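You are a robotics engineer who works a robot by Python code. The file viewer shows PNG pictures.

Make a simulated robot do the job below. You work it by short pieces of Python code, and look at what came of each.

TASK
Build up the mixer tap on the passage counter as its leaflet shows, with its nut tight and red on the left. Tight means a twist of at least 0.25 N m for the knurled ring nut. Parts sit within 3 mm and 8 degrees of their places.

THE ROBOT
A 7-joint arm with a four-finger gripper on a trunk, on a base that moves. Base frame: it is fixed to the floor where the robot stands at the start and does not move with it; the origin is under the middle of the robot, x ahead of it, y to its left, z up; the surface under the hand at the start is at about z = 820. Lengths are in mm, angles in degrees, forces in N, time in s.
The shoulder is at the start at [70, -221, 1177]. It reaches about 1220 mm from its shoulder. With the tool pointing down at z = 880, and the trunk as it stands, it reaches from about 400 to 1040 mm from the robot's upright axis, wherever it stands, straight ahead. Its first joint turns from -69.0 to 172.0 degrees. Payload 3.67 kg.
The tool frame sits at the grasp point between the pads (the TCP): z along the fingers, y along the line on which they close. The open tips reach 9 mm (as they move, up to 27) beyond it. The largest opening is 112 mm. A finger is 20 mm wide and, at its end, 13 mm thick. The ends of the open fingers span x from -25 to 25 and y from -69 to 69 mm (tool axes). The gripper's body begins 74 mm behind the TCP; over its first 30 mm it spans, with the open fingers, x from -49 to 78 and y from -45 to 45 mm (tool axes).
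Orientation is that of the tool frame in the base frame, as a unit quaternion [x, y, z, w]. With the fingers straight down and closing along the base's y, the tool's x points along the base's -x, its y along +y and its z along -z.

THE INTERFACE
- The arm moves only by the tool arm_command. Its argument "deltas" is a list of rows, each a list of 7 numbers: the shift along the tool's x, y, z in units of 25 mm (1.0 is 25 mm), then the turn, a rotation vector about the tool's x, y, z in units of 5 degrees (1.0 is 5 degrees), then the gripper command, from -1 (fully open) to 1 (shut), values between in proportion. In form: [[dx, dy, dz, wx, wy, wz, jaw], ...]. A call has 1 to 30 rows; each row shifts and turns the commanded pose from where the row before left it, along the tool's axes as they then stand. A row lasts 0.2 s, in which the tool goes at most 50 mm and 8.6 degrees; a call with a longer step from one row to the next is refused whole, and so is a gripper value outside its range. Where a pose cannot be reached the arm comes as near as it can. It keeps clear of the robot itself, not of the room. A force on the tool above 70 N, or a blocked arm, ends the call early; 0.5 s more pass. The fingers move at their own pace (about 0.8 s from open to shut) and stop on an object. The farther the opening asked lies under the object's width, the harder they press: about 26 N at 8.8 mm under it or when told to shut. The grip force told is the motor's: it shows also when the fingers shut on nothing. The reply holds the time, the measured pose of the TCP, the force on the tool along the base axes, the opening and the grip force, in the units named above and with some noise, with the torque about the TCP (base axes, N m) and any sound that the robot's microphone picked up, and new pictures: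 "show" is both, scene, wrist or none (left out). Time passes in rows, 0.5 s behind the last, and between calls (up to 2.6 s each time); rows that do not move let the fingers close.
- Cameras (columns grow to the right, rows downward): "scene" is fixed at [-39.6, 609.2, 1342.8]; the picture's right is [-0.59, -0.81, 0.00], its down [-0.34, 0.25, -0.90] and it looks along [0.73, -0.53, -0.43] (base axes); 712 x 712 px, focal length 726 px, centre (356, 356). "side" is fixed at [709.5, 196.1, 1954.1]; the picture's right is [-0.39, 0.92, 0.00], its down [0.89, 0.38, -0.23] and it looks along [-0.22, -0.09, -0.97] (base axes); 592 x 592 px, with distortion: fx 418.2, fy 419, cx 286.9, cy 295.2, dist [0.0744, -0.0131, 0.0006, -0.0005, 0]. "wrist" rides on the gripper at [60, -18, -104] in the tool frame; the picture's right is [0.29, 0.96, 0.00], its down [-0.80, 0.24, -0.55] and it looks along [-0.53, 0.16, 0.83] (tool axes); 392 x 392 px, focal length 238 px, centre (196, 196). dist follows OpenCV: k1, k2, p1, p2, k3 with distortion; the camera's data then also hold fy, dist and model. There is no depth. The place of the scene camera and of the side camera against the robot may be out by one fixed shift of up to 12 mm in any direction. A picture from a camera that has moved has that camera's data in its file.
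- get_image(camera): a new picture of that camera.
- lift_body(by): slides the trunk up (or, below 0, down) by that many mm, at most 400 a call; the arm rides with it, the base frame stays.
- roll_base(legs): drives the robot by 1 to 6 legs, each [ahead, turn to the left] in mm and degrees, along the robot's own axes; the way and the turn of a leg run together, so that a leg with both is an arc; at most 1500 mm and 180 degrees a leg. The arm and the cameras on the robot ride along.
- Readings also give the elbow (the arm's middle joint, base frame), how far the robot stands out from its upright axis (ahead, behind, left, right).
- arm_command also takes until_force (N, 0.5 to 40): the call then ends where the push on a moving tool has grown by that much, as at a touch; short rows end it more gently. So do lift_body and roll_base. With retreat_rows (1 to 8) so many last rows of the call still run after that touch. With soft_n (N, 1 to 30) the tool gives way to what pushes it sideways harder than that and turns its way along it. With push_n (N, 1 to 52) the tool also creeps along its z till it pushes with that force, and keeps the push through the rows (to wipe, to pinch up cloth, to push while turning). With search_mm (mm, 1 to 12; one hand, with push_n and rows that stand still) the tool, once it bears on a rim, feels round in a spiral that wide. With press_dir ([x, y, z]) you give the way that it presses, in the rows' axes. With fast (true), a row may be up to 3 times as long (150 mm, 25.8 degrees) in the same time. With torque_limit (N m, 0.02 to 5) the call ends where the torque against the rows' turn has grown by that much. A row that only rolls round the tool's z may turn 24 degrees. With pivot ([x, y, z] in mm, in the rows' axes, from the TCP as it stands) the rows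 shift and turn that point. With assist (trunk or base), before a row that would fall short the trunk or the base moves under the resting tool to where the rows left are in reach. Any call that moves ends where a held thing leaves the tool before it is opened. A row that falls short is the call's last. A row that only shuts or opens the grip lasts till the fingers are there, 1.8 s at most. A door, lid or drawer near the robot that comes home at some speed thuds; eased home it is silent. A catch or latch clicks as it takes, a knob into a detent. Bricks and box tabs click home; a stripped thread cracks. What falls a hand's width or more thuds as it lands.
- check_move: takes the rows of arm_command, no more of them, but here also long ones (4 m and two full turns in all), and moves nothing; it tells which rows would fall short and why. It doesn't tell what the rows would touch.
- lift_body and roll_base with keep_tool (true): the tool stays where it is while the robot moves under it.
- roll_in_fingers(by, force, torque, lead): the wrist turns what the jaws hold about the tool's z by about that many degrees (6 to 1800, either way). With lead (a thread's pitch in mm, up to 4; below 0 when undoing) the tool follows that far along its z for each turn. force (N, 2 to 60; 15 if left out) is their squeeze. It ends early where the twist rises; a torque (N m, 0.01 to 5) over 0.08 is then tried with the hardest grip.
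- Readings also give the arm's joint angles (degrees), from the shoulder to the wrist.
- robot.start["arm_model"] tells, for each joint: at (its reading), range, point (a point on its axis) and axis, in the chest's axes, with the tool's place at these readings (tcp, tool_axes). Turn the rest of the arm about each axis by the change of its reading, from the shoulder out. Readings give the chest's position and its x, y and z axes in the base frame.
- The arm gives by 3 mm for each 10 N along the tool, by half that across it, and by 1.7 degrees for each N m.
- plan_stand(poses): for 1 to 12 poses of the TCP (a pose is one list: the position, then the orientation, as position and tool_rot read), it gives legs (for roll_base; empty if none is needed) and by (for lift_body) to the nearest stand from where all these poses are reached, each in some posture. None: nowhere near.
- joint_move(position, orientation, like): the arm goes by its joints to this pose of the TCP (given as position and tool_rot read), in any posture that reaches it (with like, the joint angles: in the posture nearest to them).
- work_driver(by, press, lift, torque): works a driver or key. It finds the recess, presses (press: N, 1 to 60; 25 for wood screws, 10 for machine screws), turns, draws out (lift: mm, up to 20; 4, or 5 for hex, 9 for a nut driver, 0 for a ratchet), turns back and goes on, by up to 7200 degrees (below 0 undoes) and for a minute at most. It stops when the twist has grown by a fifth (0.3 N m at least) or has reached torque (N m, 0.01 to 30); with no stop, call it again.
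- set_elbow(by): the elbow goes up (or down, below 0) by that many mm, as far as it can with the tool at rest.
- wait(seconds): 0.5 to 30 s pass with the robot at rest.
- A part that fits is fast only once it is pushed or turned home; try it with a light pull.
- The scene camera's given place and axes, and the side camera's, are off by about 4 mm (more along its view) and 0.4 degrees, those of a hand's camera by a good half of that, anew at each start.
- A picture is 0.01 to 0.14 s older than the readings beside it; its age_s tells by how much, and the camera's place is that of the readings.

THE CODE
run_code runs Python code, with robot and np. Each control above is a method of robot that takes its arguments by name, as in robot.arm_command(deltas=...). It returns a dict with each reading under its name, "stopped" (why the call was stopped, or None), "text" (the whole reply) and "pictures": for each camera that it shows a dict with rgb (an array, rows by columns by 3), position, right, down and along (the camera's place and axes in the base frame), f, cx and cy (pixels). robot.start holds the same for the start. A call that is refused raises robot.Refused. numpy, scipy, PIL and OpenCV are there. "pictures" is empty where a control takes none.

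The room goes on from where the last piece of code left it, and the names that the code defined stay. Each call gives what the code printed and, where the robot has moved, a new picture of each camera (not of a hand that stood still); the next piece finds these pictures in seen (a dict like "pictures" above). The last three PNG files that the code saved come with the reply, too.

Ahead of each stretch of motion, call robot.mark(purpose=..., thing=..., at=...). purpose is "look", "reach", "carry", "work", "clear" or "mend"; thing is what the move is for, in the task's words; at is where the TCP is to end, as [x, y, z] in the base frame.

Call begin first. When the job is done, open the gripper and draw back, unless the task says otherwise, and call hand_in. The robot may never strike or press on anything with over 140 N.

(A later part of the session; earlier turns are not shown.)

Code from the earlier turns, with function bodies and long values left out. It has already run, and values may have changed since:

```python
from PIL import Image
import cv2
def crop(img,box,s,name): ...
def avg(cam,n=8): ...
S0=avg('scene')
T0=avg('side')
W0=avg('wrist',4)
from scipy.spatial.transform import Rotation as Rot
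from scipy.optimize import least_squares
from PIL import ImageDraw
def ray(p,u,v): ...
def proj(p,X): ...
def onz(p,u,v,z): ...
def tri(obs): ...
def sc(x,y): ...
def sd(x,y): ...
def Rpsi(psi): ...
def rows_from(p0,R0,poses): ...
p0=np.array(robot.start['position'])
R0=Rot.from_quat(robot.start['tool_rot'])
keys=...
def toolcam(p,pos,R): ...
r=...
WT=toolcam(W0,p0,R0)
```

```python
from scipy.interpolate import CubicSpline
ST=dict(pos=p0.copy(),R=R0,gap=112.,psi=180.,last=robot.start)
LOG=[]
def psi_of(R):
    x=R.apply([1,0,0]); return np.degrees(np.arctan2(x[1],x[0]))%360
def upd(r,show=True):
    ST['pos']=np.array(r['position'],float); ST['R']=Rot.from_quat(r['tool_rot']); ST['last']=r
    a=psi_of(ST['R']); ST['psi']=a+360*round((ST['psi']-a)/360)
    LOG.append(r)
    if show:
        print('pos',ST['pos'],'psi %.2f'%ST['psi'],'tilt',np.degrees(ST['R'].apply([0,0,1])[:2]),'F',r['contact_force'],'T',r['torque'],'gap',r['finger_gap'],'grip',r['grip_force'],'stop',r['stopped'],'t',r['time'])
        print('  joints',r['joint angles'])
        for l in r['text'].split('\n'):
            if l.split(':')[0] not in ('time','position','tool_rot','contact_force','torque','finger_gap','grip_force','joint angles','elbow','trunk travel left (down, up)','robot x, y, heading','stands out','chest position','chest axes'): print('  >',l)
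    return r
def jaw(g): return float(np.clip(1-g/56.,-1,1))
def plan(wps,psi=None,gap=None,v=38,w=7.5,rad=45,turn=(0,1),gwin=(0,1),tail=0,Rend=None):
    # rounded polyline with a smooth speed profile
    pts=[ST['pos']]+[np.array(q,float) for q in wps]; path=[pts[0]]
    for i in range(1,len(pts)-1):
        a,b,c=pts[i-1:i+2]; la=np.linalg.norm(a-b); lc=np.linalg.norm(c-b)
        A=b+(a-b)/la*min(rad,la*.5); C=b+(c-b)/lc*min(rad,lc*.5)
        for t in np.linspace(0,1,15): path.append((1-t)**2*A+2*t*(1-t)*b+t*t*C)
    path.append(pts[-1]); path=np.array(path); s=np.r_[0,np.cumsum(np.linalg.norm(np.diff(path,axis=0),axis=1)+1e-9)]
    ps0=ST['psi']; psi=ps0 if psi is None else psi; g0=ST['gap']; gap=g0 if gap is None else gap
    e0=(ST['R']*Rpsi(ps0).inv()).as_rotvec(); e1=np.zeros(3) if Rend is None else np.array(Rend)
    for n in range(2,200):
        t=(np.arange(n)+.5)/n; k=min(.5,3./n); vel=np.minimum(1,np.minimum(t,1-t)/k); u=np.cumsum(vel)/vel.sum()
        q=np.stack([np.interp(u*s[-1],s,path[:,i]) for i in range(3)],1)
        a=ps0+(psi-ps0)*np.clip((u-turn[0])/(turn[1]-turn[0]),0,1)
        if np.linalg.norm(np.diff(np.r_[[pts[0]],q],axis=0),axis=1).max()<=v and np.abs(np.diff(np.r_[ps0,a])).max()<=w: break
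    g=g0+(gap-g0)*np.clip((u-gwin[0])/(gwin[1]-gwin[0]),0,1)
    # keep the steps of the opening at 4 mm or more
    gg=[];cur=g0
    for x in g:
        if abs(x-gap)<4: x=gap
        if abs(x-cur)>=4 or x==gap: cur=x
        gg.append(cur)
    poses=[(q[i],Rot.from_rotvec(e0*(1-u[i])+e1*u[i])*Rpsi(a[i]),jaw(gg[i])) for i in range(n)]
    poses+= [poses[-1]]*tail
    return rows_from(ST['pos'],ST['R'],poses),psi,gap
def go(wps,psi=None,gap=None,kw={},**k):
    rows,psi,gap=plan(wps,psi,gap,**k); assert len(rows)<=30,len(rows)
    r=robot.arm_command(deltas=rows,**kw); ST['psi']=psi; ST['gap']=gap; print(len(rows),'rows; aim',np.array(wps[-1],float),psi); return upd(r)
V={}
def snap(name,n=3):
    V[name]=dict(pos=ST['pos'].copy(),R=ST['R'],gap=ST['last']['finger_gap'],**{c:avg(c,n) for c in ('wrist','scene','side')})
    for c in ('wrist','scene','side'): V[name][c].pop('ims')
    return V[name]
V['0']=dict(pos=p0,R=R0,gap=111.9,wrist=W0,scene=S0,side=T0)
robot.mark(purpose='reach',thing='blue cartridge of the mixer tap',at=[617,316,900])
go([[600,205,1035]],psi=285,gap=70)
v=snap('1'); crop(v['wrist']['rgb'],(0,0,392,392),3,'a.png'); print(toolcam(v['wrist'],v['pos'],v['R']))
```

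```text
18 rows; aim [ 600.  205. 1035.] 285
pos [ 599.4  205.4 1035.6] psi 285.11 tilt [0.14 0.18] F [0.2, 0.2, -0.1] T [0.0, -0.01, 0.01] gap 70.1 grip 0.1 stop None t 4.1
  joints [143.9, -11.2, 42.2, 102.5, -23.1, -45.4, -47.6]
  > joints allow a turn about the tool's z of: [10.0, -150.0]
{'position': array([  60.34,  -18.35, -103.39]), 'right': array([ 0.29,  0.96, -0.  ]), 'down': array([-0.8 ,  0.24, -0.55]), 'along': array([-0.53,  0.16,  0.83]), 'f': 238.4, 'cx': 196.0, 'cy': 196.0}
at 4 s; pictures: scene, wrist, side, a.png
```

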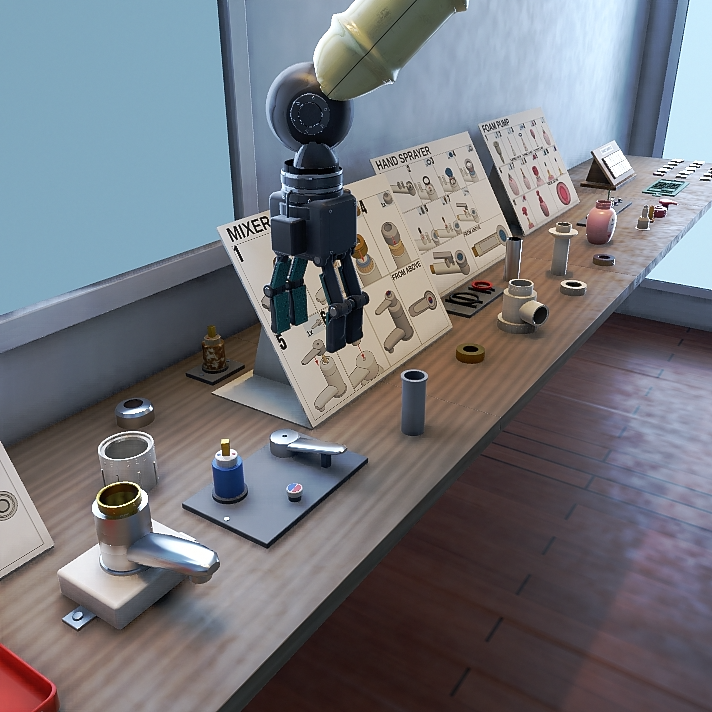

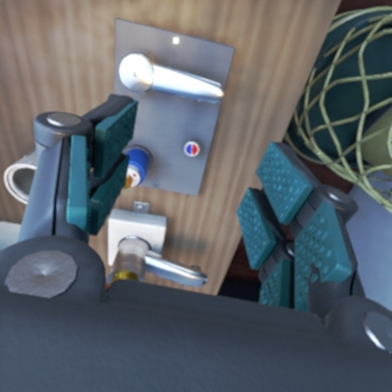

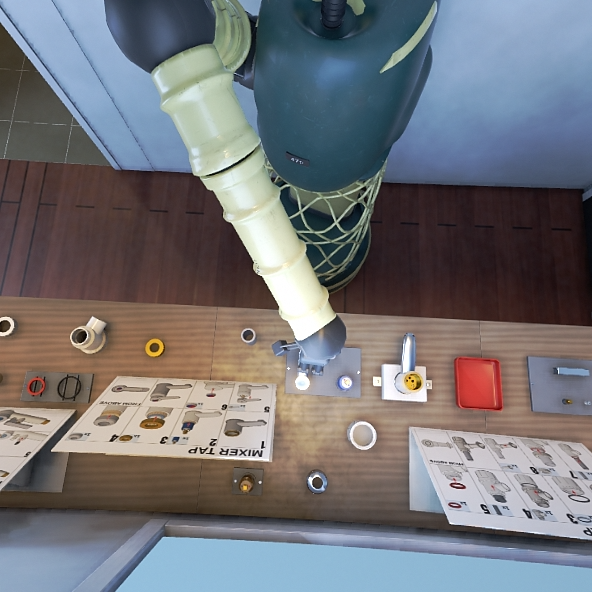

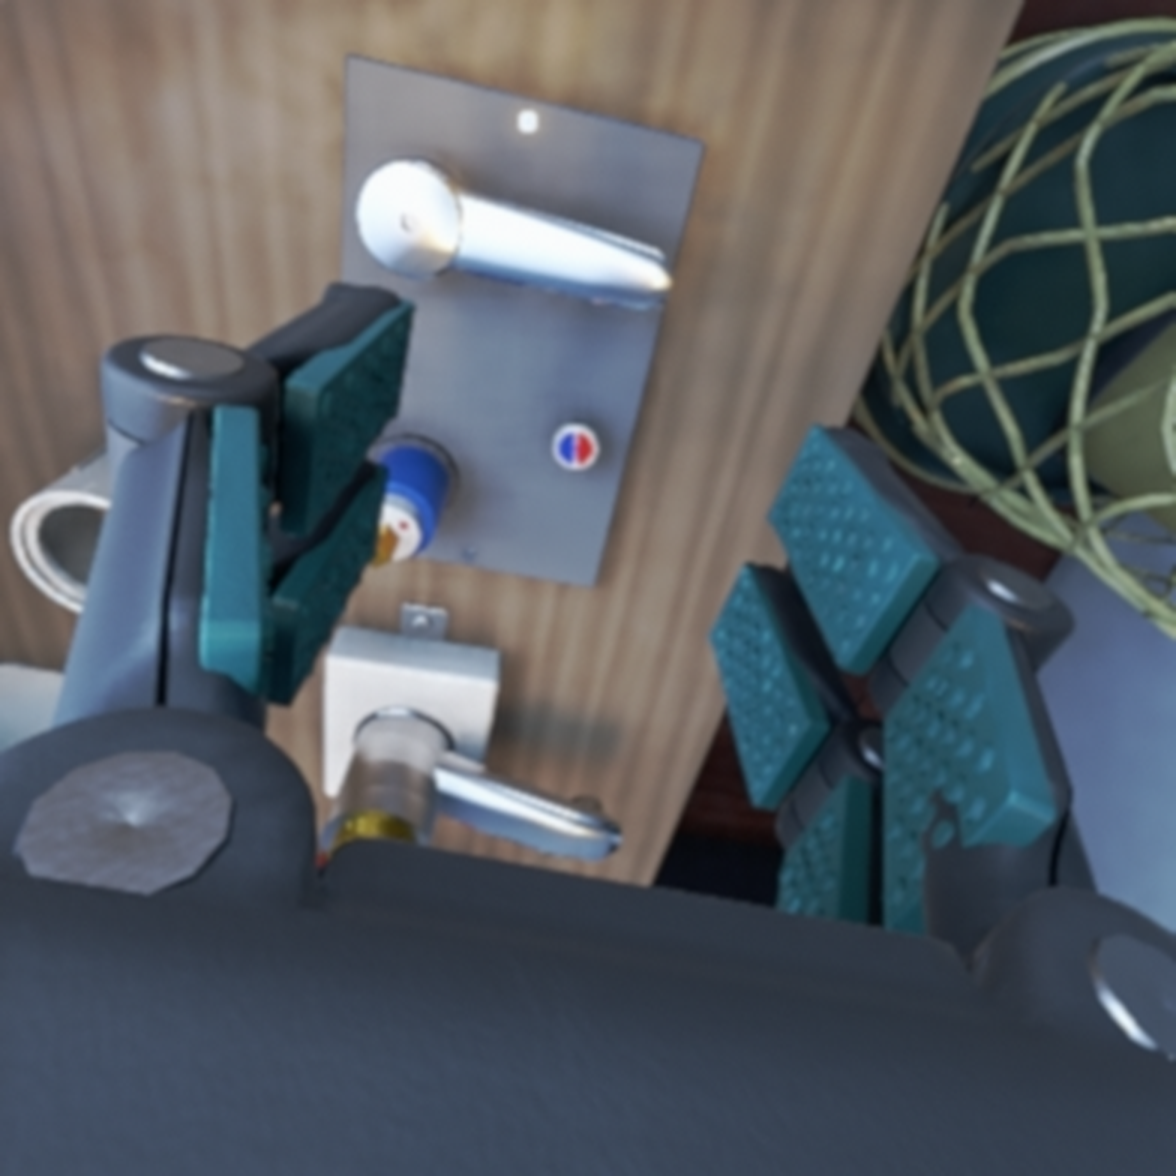

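```python
print(ST['last']['text'])
print(robot.check_move(deltas=rows_from(ST['pos'],ST['R'],[(p,Rpsi(a),0) for p,a in keys[1:6]+[([556,457,950],120)]]))['text'])
crop(V['1']['scene']['rgb'],(250,230,380,360),9,'a.png')
crop(V['1']['wrist']['rgb'],(105,10,245,110),9,'b.png')
crop(V['1']['wrist']['rgb'],(100,130,220,230),10,'c.png')
```

```text
time: 4.1
position: [599.4, 205.4, 1035.6]
tool_rot: [0.794, -0.608, 0.0, -0.002]
contact_force: [0.2, 0.2, -0.1]
torque: [0.0, -0.01, 0.01]
finger_gap: 70.1
grip_force: 0.1
joint angles: [143.9, -11.2, 42.2, 102.5, -23.1, -45.4, -47.6]
elbow: [389.7, -93.9, 1570.0]
joints allow a turn about the tool's z of: [10.0, -150.0]
trunk travel left (down, up): [-625.0, 215.0]
robot x, y, heading: [-0.9, -1.7, -0.1]
stands out: [665.0, 280.0, 300.0, 300.0]
chest position: [-0.2, -0.3, 1176.9]
chest axes: [[1.0, 0.0, -0.0002], [0.0, 1.0, 0.0], [0.0002, 0.0, 1.0]]
every row is in reach
at 4 s; pictures: scene, wrist, side, a.png, b.png, c.png
```

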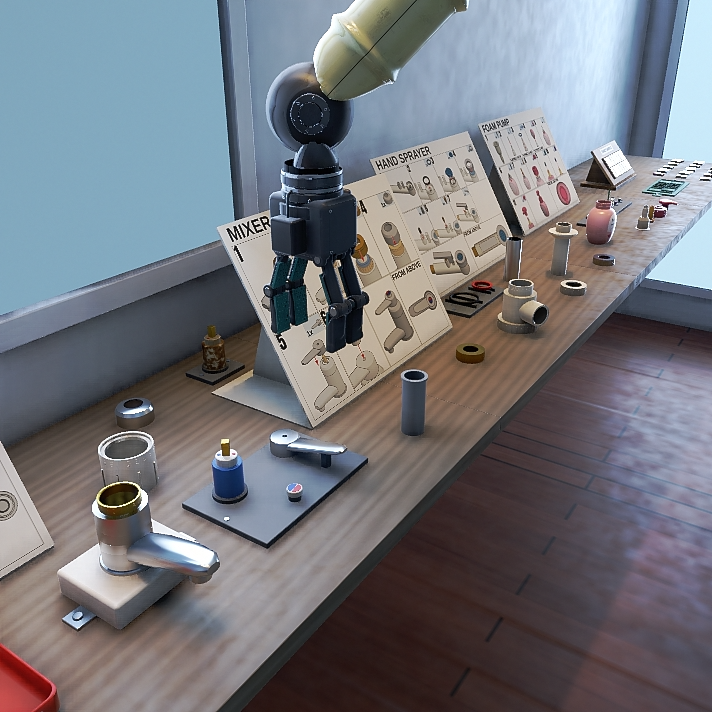

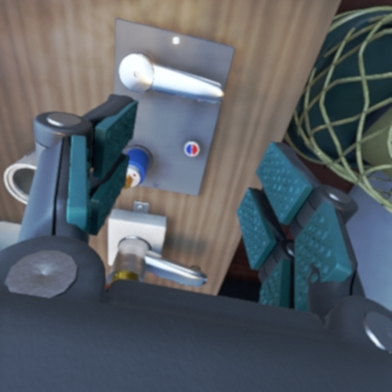

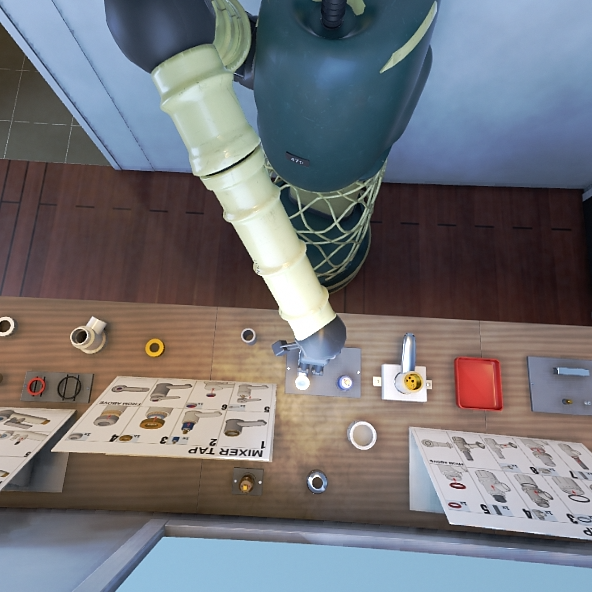

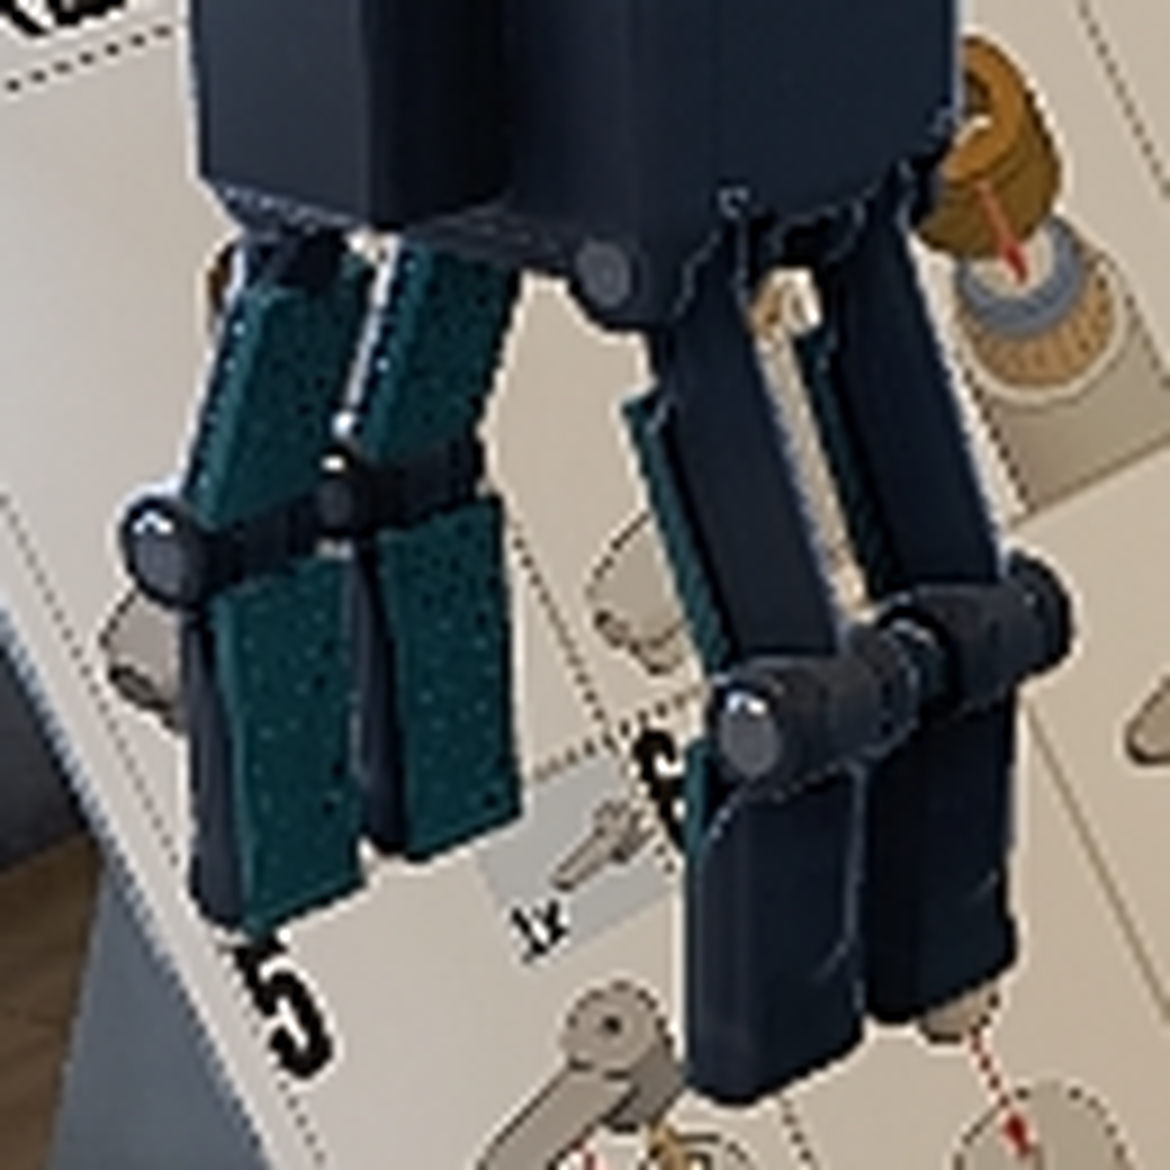

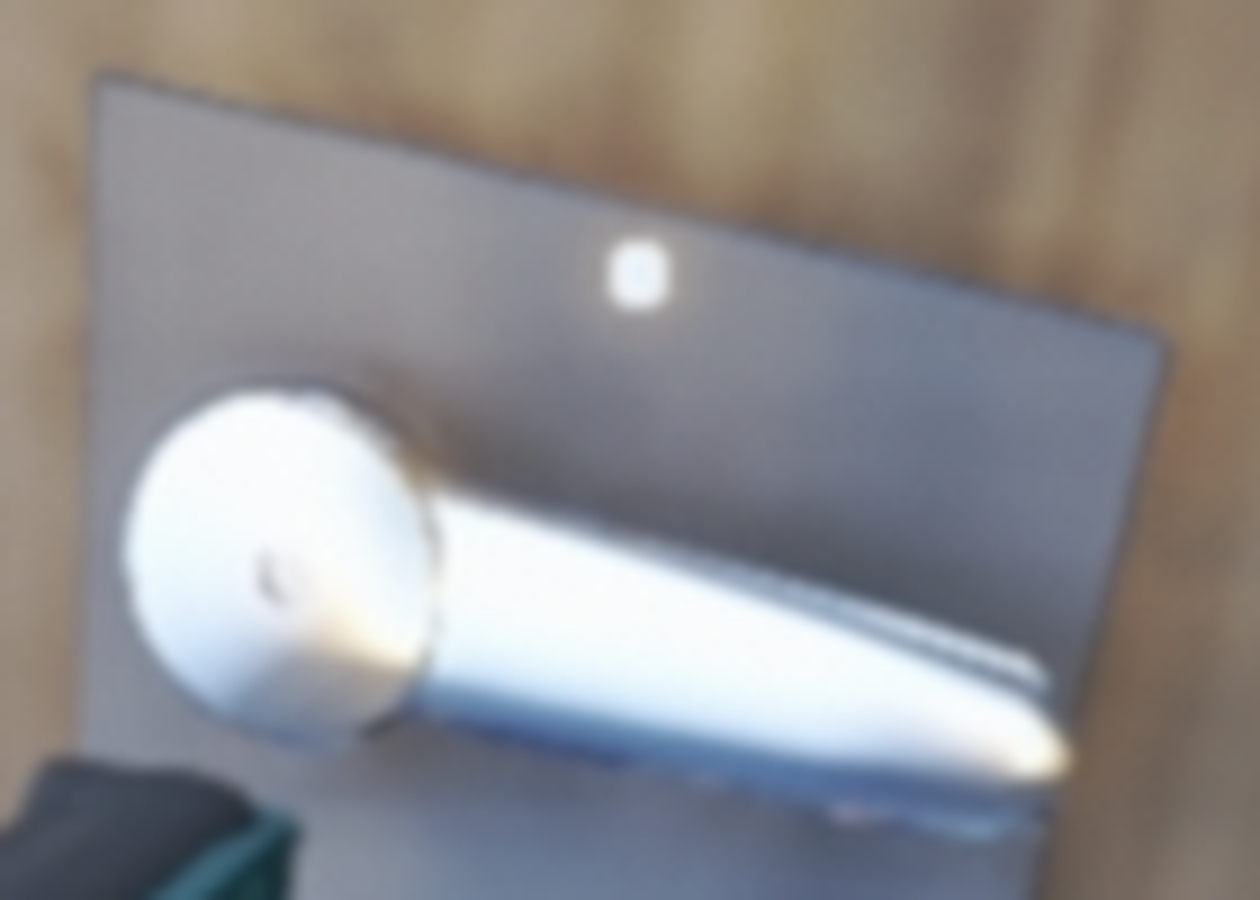

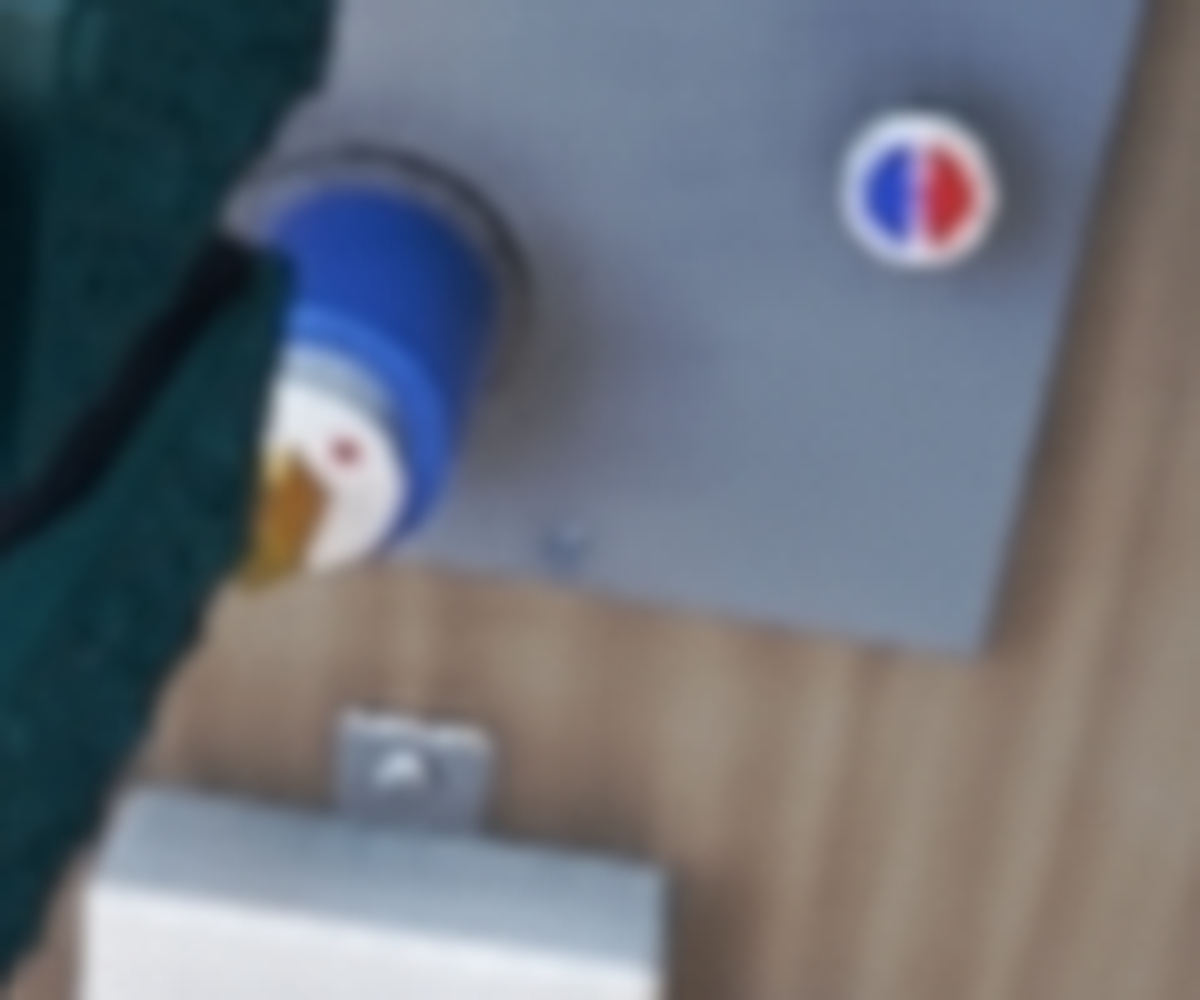

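```python
def camR(p): 
    M=np.stack([p['right'],p['down'],p['along']],1); U,_,Vt=np.linalg.svd(M); return Rot.from_matrix(U@Vt)
CT=np.array([60.3,-18.3,-104.2]); 
RC=Rot.concatenate([V[k]['R'].inv()*camR(V[k]['wrist']) for k in V]).mean()
def tcp_of(p):
    R=camR(p)*RC.inv(); return np.array(p['position'])-R.apply(CT),R
OBS=[]
def add(view,cam,org,s,pts,sig=.4):
    for n,(x,y) in pts.items(): OBS.append((view,cam,n,org[0]+x/s,org[1]+y/s,sig))
# names: world points plain; ('tip',xi,ys) ('top',xi,ys) ('kn',xs,ys) ('pin',xs,ys) on the hand
add('0','scene',(40,380),3.5,dict(body=(277,402),c1=(497,433),c2=(797,573),c3=(1148,273),scr=(653,485),dome=(329,82),bolt2=(130,823)))
add('0','scene',(195,425),10,dict(stem=(301,160),btn=(994,630),lever=(896,109),red=(387,290),blue=(236,297)))
add('0','scene',(440,330),14,dict(nut=(428,265)))
add('0','scene',(0,0),1,dict(pipe=(414.5,375.5),cup=(126.3,445.7),l1=(217,227.5),l2=(385.5,173.7),l3=(452.5,327),l4=(312.5,428.2)),.7)
add('0','side',(275,320),8,dict(body=(1112,494),stem=(580,497),btn=(455,284),lever=(219,501),c1=(686,627),c2=(691,228),c3=(100,194),c4=(80,582),scr=(667,419),scr2=(108,387),bolt2=(1226,518),bolt1=(820,492)))
add('0','side',(0,0),1,dict(dome=(317.3,482.5),nut=(154,347.5),pipe=(248,336),cup=(363,435),l1=(290-92/5,475-66/5),l2=(290-1195/5,475-117/5),l3=(290-865/5,475-494/5),l4=(290-70/5,475-452/5)),.7)
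add('0','wrist',(190,110),5,dict(nut=(300,156),l3=(75,335)))
add('0','wrist',(0,0),3,{('tip',2,-1):(243,279),('tip',1,-1):(243,408),('tip',-1,-1):(238,471),('tip',-2,-1):(238,566),('tip',2,1):(953,492),('tip',1,1):(893,582),('tip',-1,1):(865,632),('tip',-2,1):(817,705),('top',2,1):(1148,672),('top',1,1):(1028,775),('top',-1,1):(992,828),('top',-2,1):(905,905)},1)
add('1','wrist',(0,0),3,{('tip',2,-1):(414,305),('tip',1,-1):(398,416),('tip',-1,-1):(388,468),('tip',2,1):(815,427),('tip',1,1):(768,516),('tip',-1,1):(746,566),('tip',-2,1):(710,638),('top',2,1):(930,565),('top',1,1):(848,672),('top',-1,1):(820,725),('top',-2,1):(760,806),('kn',1,-1):(190,358),('kn',1,1):(1017,603),('pin',1,-1):(128,820)},1)
add('1','wrist',(105,10),9,dict(c4=(97,77),c3=(1168,343),scr2=(638,275),lever=(283,578)))
add('1','wrist',(100,130),10,dict(btn=(919,192),red=(344,451),scr=(564,545),c2=(980,660),bolt1=(408,775)))
add('1','scene',(250,230),9,{('tip',-2,-1):(250,935),('tip',-1,-1):(362,885),('tip',1,-1):(412,862),('tip',2,-1):(522,818),('top',2,-1):(500,497),('top',-1,-1):(343,558),('kn',-1,-1):(152,553),('kn',-1,1):(750,732),('pin',-1,1):(603,272)},.6)
add('0','scene',(520,0),6,{('tip',-2,-1):(447,803),('tip',-1,-1):(515,812),('tip',1,-1):(550,820),('tip',2,-1):(620,830),('pin',1,1):(445,485),('pin',1,-1):(593,470),('kn',1,1):(305,668),('kn',1,-1):(678,622)},.7)
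CAL=dict(scene=np.zeros(6),side=np.zeros(6),wrist=np.zeros(6))
def fix(p,cam,cal=None):
    c=(cal or CAL)[cam]; R=camR(p); q=dict(p); q['position']=np.array(p['position'])+R.apply(c[:3])
    M=(R*Rot.from_rotvec(np.radians(c[3:]))).as_matrix(); q['right'],q['down'],q['along']=M.T; return q
def C(view,cam): return fix(V[view][cam],cam)
PT={}
def bundle(verbose=True):
    names=sorted({o[2] for o in OBS if isinstance(o[2],str)}); names=[n for n in names if sum(o[2]==n for o in OBS)>1]
    views=sorted({o[0] for o in OBS if not isinstance(o[2],str)})
    X0=[tri([(V[o[0]][o[1]],o[3],o[4]) for o in OBS if o[2]==n])[0] for n in names]
    x0=np.r_[np.zeros(18),[5,25,0,45,27,10,50,36,22,-80],[15.]*len(views),np.ravel(X0)]
    T={k:tcp_of(V[k]['wrist']) for k in views}
    obs=[o for o in OBS if not isinstance(o[2],str) or o[2] in names]
    def res(x):
        cal=dict(scene=x[:6],side=x[6:12],wrist=x[12:18]); a,b,dy,L,kx,ky,kz,px,py,pz=x[18:28]; tip=dict(zip(views,x[28:28+len(views)])); X=dict(zip(names,x[28+len(views):].reshape(-1,3)))
        cc={}; out=[]
        for vw,cam,n,u,v,s in obs:
            if (vw,cam) not in cc: cc[vw,cam]=fix(V[vw][cam],cam,cal)
            if isinstance(n,str): P=X[n]
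            else:
                k,xi,ys=n; g=V[vw]['gap']/2
                if k in('tip','top'): l=[np.sign(xi)*(a if abs(xi)==1 else b),ys*(g+dy),tip[vw]-(L if k=='top' else 0)]
                elif k=='kn': l=[xi*kx,ys*(g+ky),tip[vw]-kz]
                else: l=[xi*px,ys*py,pz]
                P=T[vw][0]+T[vw][1].apply(l)
            out+=list((proj(cc[vw,cam],P)[0]-[u,v])/s)
        return np.r_[out,x[:3]/8,x[3:6]/.4,x[6:9]/8,x[9:12]/.4,x[12:15]/2.5,x[15:18]/.25,dy/.7]
    s=least_squares(res,x0,loss='soft_l1',f_scale=2); x=s.x; sd_=np.sqrt(np.diag(np.linalg.pinv(s.jac.T@s.jac)))
    CAL.update(scene=x[:6],side=x[6:12],wrist=x[12:18]); PT.update(zip(names,x[28+len(views):].reshape(-1,3)))
    print('rms',np.sqrt(np.mean(s.fun**2)),CAL,sd_[12:18]); print('hand',x[18:28]); print('tip',[(V[k]['gap'],round(t,2),round(e,2)) for k,t,e in zip(views,x[28:],sd_[28:])])
    if verbose:
        for n,e in zip(names,sd_[28+len(views):].reshape(-1,3)): print(n,PT[n],e)
    for o,e in zip(obs,s.fun[:2*len(obs)].reshape(-1,2)):
        if np.abs(e).max()>2: print('big',o[:3],e)
bundle()
```

```text
rms 0.9339213759332331 {'scene': array([ 1.29, -4.77,  0.37, -0.12, -0.53,  0.11]), 'side': array([-8.68, -8.93, -5.32, -0.52,  0.2 ,  0.07]), 'wrist': array([-0.72,  2.56,  3.31, -0.01,  0.47,  0.3 ])} [0.38 1.63 2.38 0.14 0.15 0.1 ]
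hand [  5.25  24.32   0.6   45.24  24.68  13.9   48.04  25.96  29.34 -82.31]
tip [(111.9, np.float64(3.62), np.float64(2.93)), (70.1, np.float64(17.52), np.float64(2.96))]
body [560.4  458.08 929.46] [1.32 0.93 3.17]
bolt1 [583.34 397.41 825.38] [0.97 1.68 3.97]
bolt2 [538.93 520.9  830.14] [1.41 1.18 3.42]
btn [570.04 259.81 847.74] [0.6  0.59 3.2 ]
c1 [641.09 370.13 831.33] [1.27 0.97 3.38]
c2 [519.02 325.41 832.88] [0.75 0.72 3.21]
c3 [587.87 140.51 833.07] [0.53 0.56 3.28]
c4 [706.26 184.17 836.8 ] [1.21 0.72 5.45]
cup [722.96 399.31 879.66] [1.97 1.28 3.51]
dome [868.86 339.83 852.4 ] [2.08 1.33 3.56]
l1 [ 833.64  208.18 1090.29] [2.42 1.51 3.24]
l2 [ 977.36 -186.71 1089.95] [2.2  1.84 3.52]
l3 [ 838.4  -236.72  832.9 ] [1.43 1.1  3.57]
l4 [696.81 154.1  829.27] [1.76 1.34 3.64]
lever [665.57 215.79 854.92] [0.67 0.54 3.29]
nut [ 734.62 -180.23  843.38] [1.02 0.86 3.27]
pipe [615.32  43.16 910.38] [1.58 1.48 3.42]
red [619.45 309.33 887.57] [0.62 0.68 3.13]
scr [582.83 341.28 833.12] [0.76 0.8  3.24]
scr2 [645.46 168.22 839.27] [ 0.72  0.68 10.95]
stem [623.09 316.5  905.94] [1.26 0.84 3.23]
big ('0', 'wrist', ('top', 2, 1)) [-5.09 -1.07]
big ('0', 'wrist', ('top', -1, 1)) [-3.86  1.13]
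big ('1', 'wrist', ('top', 2, 1)) [-3.21 -1.88]
big ('1', 'wrist', ('top', -1, 1)) [-2.78  0.28]
big ('1', 'wrist', ('kn', 1, -1)) [0.49 2.83]
big ('1', 'wrist', ('kn', 1, 1)) [ 2.89 -2.7 ]
big ('0', 'scene', ('pin', 1, -1)) [ 2.23 -0.48]
at 4 s; pictures: none, as the robot has not moved
```

```python
def circ(c,r,z=None,n=72,R=None):
    t=np.linspace(0,2*np.pi,n); P=np.stack([r*np.cos(t),r*np.sin(t),0*t],1)
    if R is not None: P=R.apply(P)
    return P+np.array([c[0],c[1],c[2] if z is None else z])
def over(p,box,s,curves,name,gamma=1):
    img=(255*(p['rgb']/255.)**gamma).astype(np.uint8)
    im=Image.fromarray(img).crop(box); im=im.resize((int(im.width*s),int(im.height*s)),Image.BICUBIC); d=ImageDraw.Draw(im)
    cols=['lime','red','cyan','magenta','yellow','orange','white']
    for i,c in enumerate(curves):
        for x,y in (proj(p,c)-box[:2])*s: d.ellipse([x-1.5,y-1.5,x+1.5,y+1.5],fill=cols[i%7])
    if name: im.save(name)
    return im
def around(p,X,h):
    u,v=proj(p,X)[0]; return (int(u-h),int(v-h),int(u+h),int(v+h))
def fitcirc(p,pts,z):
    Q=np.array([onz(p,u,v,z)[:2] for u,v in pts]); s=least_squares(lambda x:np.linalg.norm(Q-x[:2],axis=1)-x[2],[*Q.mean(0),10]); return s.x,np.std(s.fun)
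def tipz(g): return 21.2-55.5+np.sqrt(55.5**2-(g/2-15.4)**2)
S=C('0','scene'); c=PT['stem']; b=PT['body']
over(S,around(S,c-[0,0,35],40),14,[circ(c,12,887.5),circ(c,12,878),circ(c,16.5,878),circ(c,16.5,838),circ(c,20.5,837),circ(c,20.5,832.5)],'a.png')
over(S,around(S,b-[0,0,10],40),14,[circ(b,19.5),circ(b,17),circ(b,19.5,b[2]-10),circ(b,25,b[2]-10)],'b.png')
path=[([623,316,950],330),([623,316,900],330),([623,316,1010],330),([560,458,1010],200),([560,458,950],200),([560,458,950],100),([560,458,950],220),([560,458,950],330)]
print(robot.check_move(deltas=rows_from(ST['pos'],ST['R'],[(p,Rpsi(a),0) for p,a in path]))['text'])
```

```text
every row is in reach
at 4 s; pictures: scene, wrist, side, a.png, b.png
```

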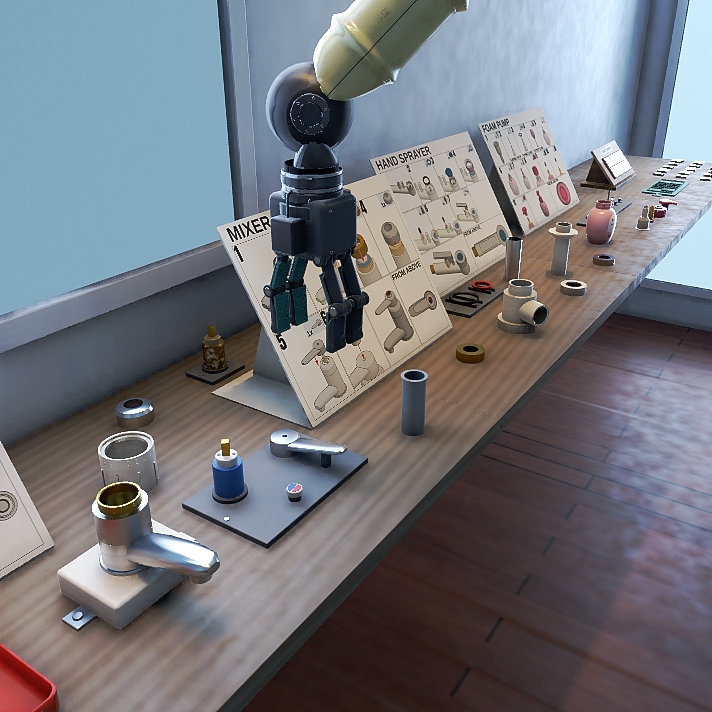

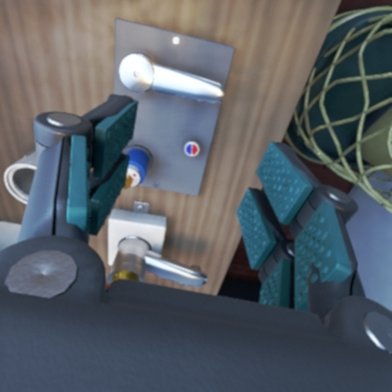

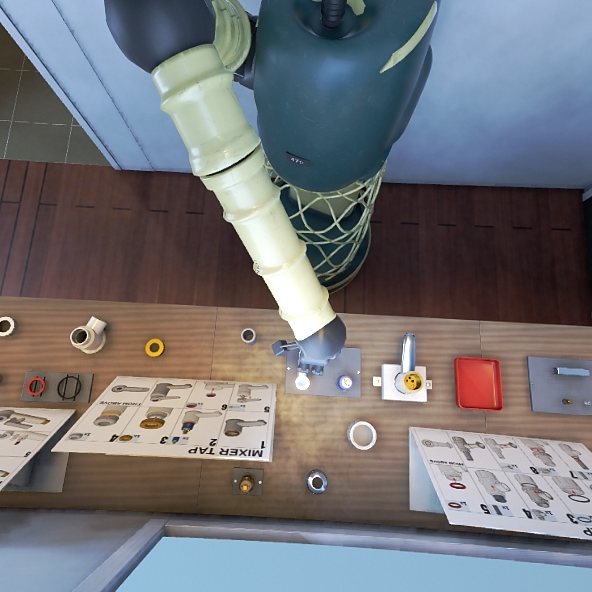

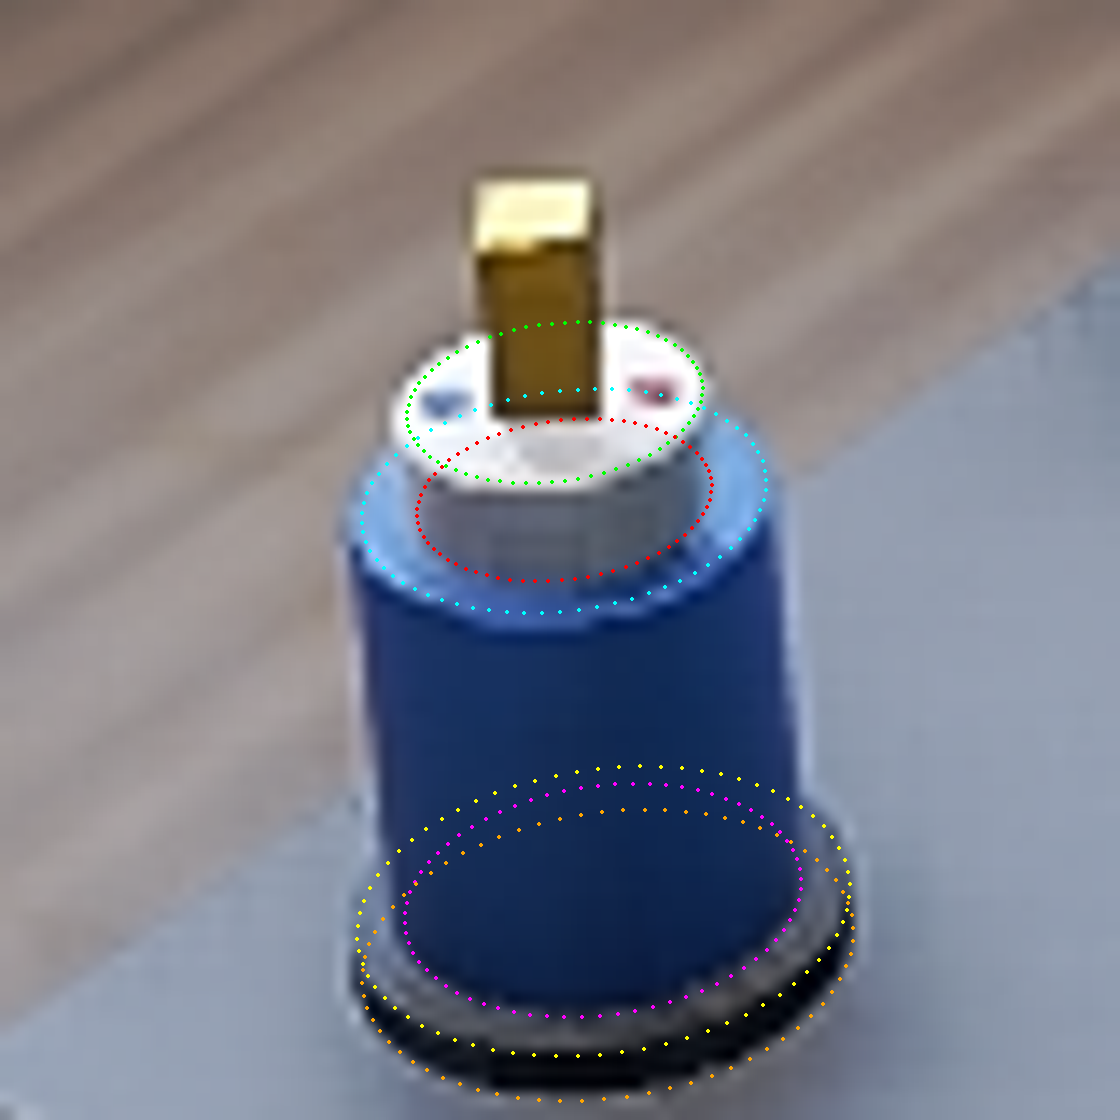

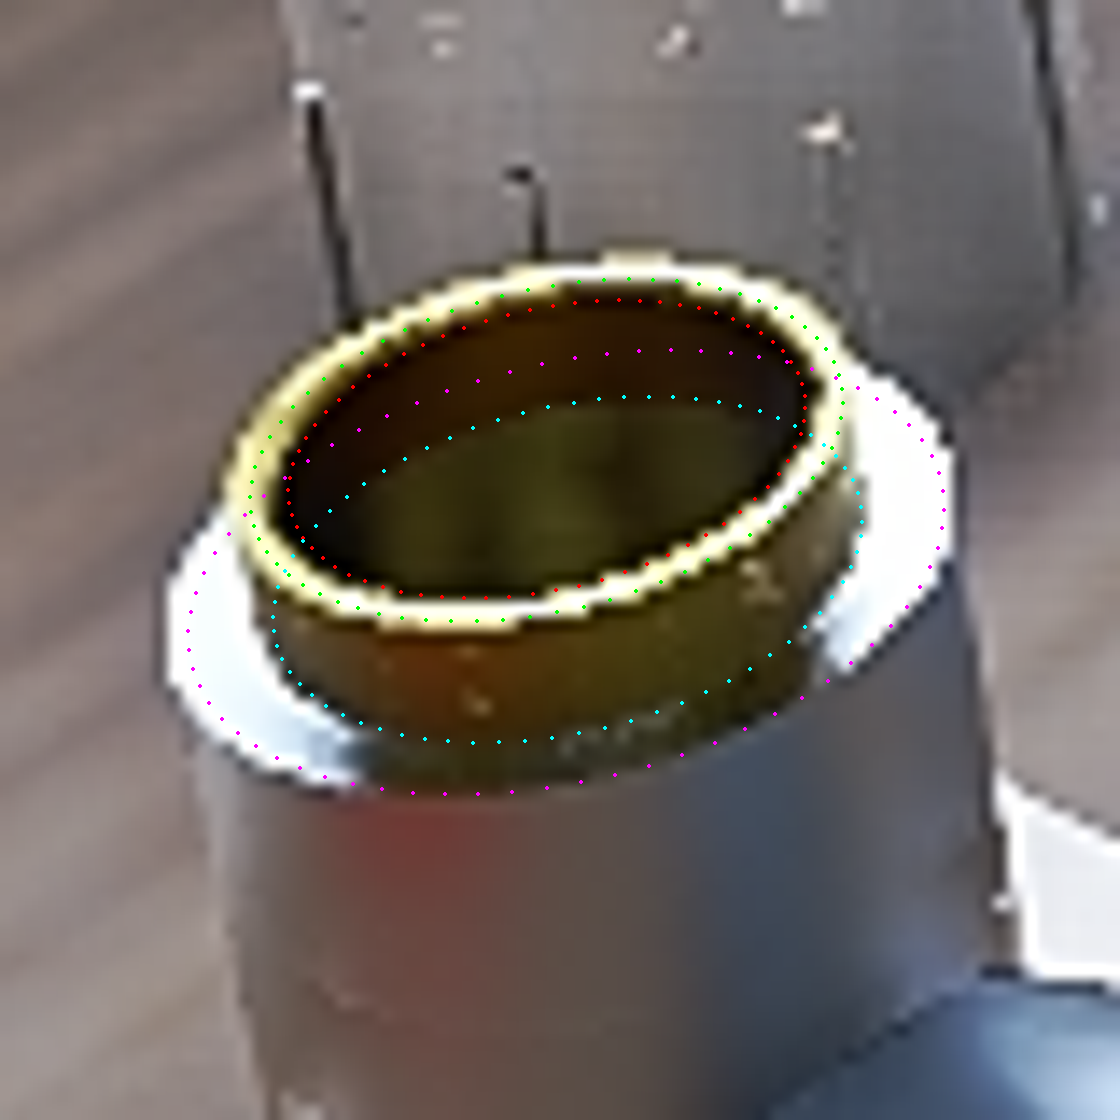

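```python
_upd=upd
def upd(r,show=True):
    _upd(r,show)
    p=robot.get_image(camera='wrist')['pictures']['wrist']; pos,R=tcp_of(p)
    ST['pos'],ST['R']=pos,R; a=psi_of(R); ST['psi']=a+360*round((ST['psi']-a)/360)
    if show: print('  by camera pose',pos,'psi %.2f'%ST['psi'],'tilt',np.degrees(R.apply([0,0,1])[:2]))
    return r
upd(ST['last'])
go([[623,316.5,985],[623,316.5,945]],psi=330,gap=46,v=30)
v=snap('2'); crop(v['wrist']['rgb'],(0,0,392,392),3,'a.png'); crop(v['wrist']['rgb'],(140,70,260,190),10,'b.png'); crop(v['scene']['rgb'],(160,340,300,480),8,'c.png')
```

```text
pos [ 599.4  205.4 1035.6] psi 285.11 tilt [0.14 0.18] F [0.2, 0.2, -0.1] T [0.0, -0.01, 0.01] gap 70.1 grip 0.1 stop None t 4.1
  joints [143.9, -11.2, 42.2, 102.5, -23.1, -45.4, -47.6]
  > joints allow a turn about the tool's z of: [10.0, -150.0]
  by camera pose [ 599.5   205.4  1034.79] psi 285.08 tilt [0.14 0.19]
9 rows; aim [623.  316.5 945. ] 330
pos [621.4 316.  944.4] psi 330.09 tilt [ 0.11 -0.03] F [0.7, -0.7, -0.1] T [0.05, -0.02, 0.03] gap 45.6 grip 0.1 stop None t 6.4
  joints [126.9, -16.9, 48.8, 88.0, -39.2, -50.4, -78.8]
  > joints allow a turn about the tool's z of: [10.0, -110.0]
  by camera pose [622.05 317.27 944.02] psi 330.06 tilt [0.08 0.02]
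at 6 s; pictures: scene, wrist, side, a.png, b.png, c.png
```

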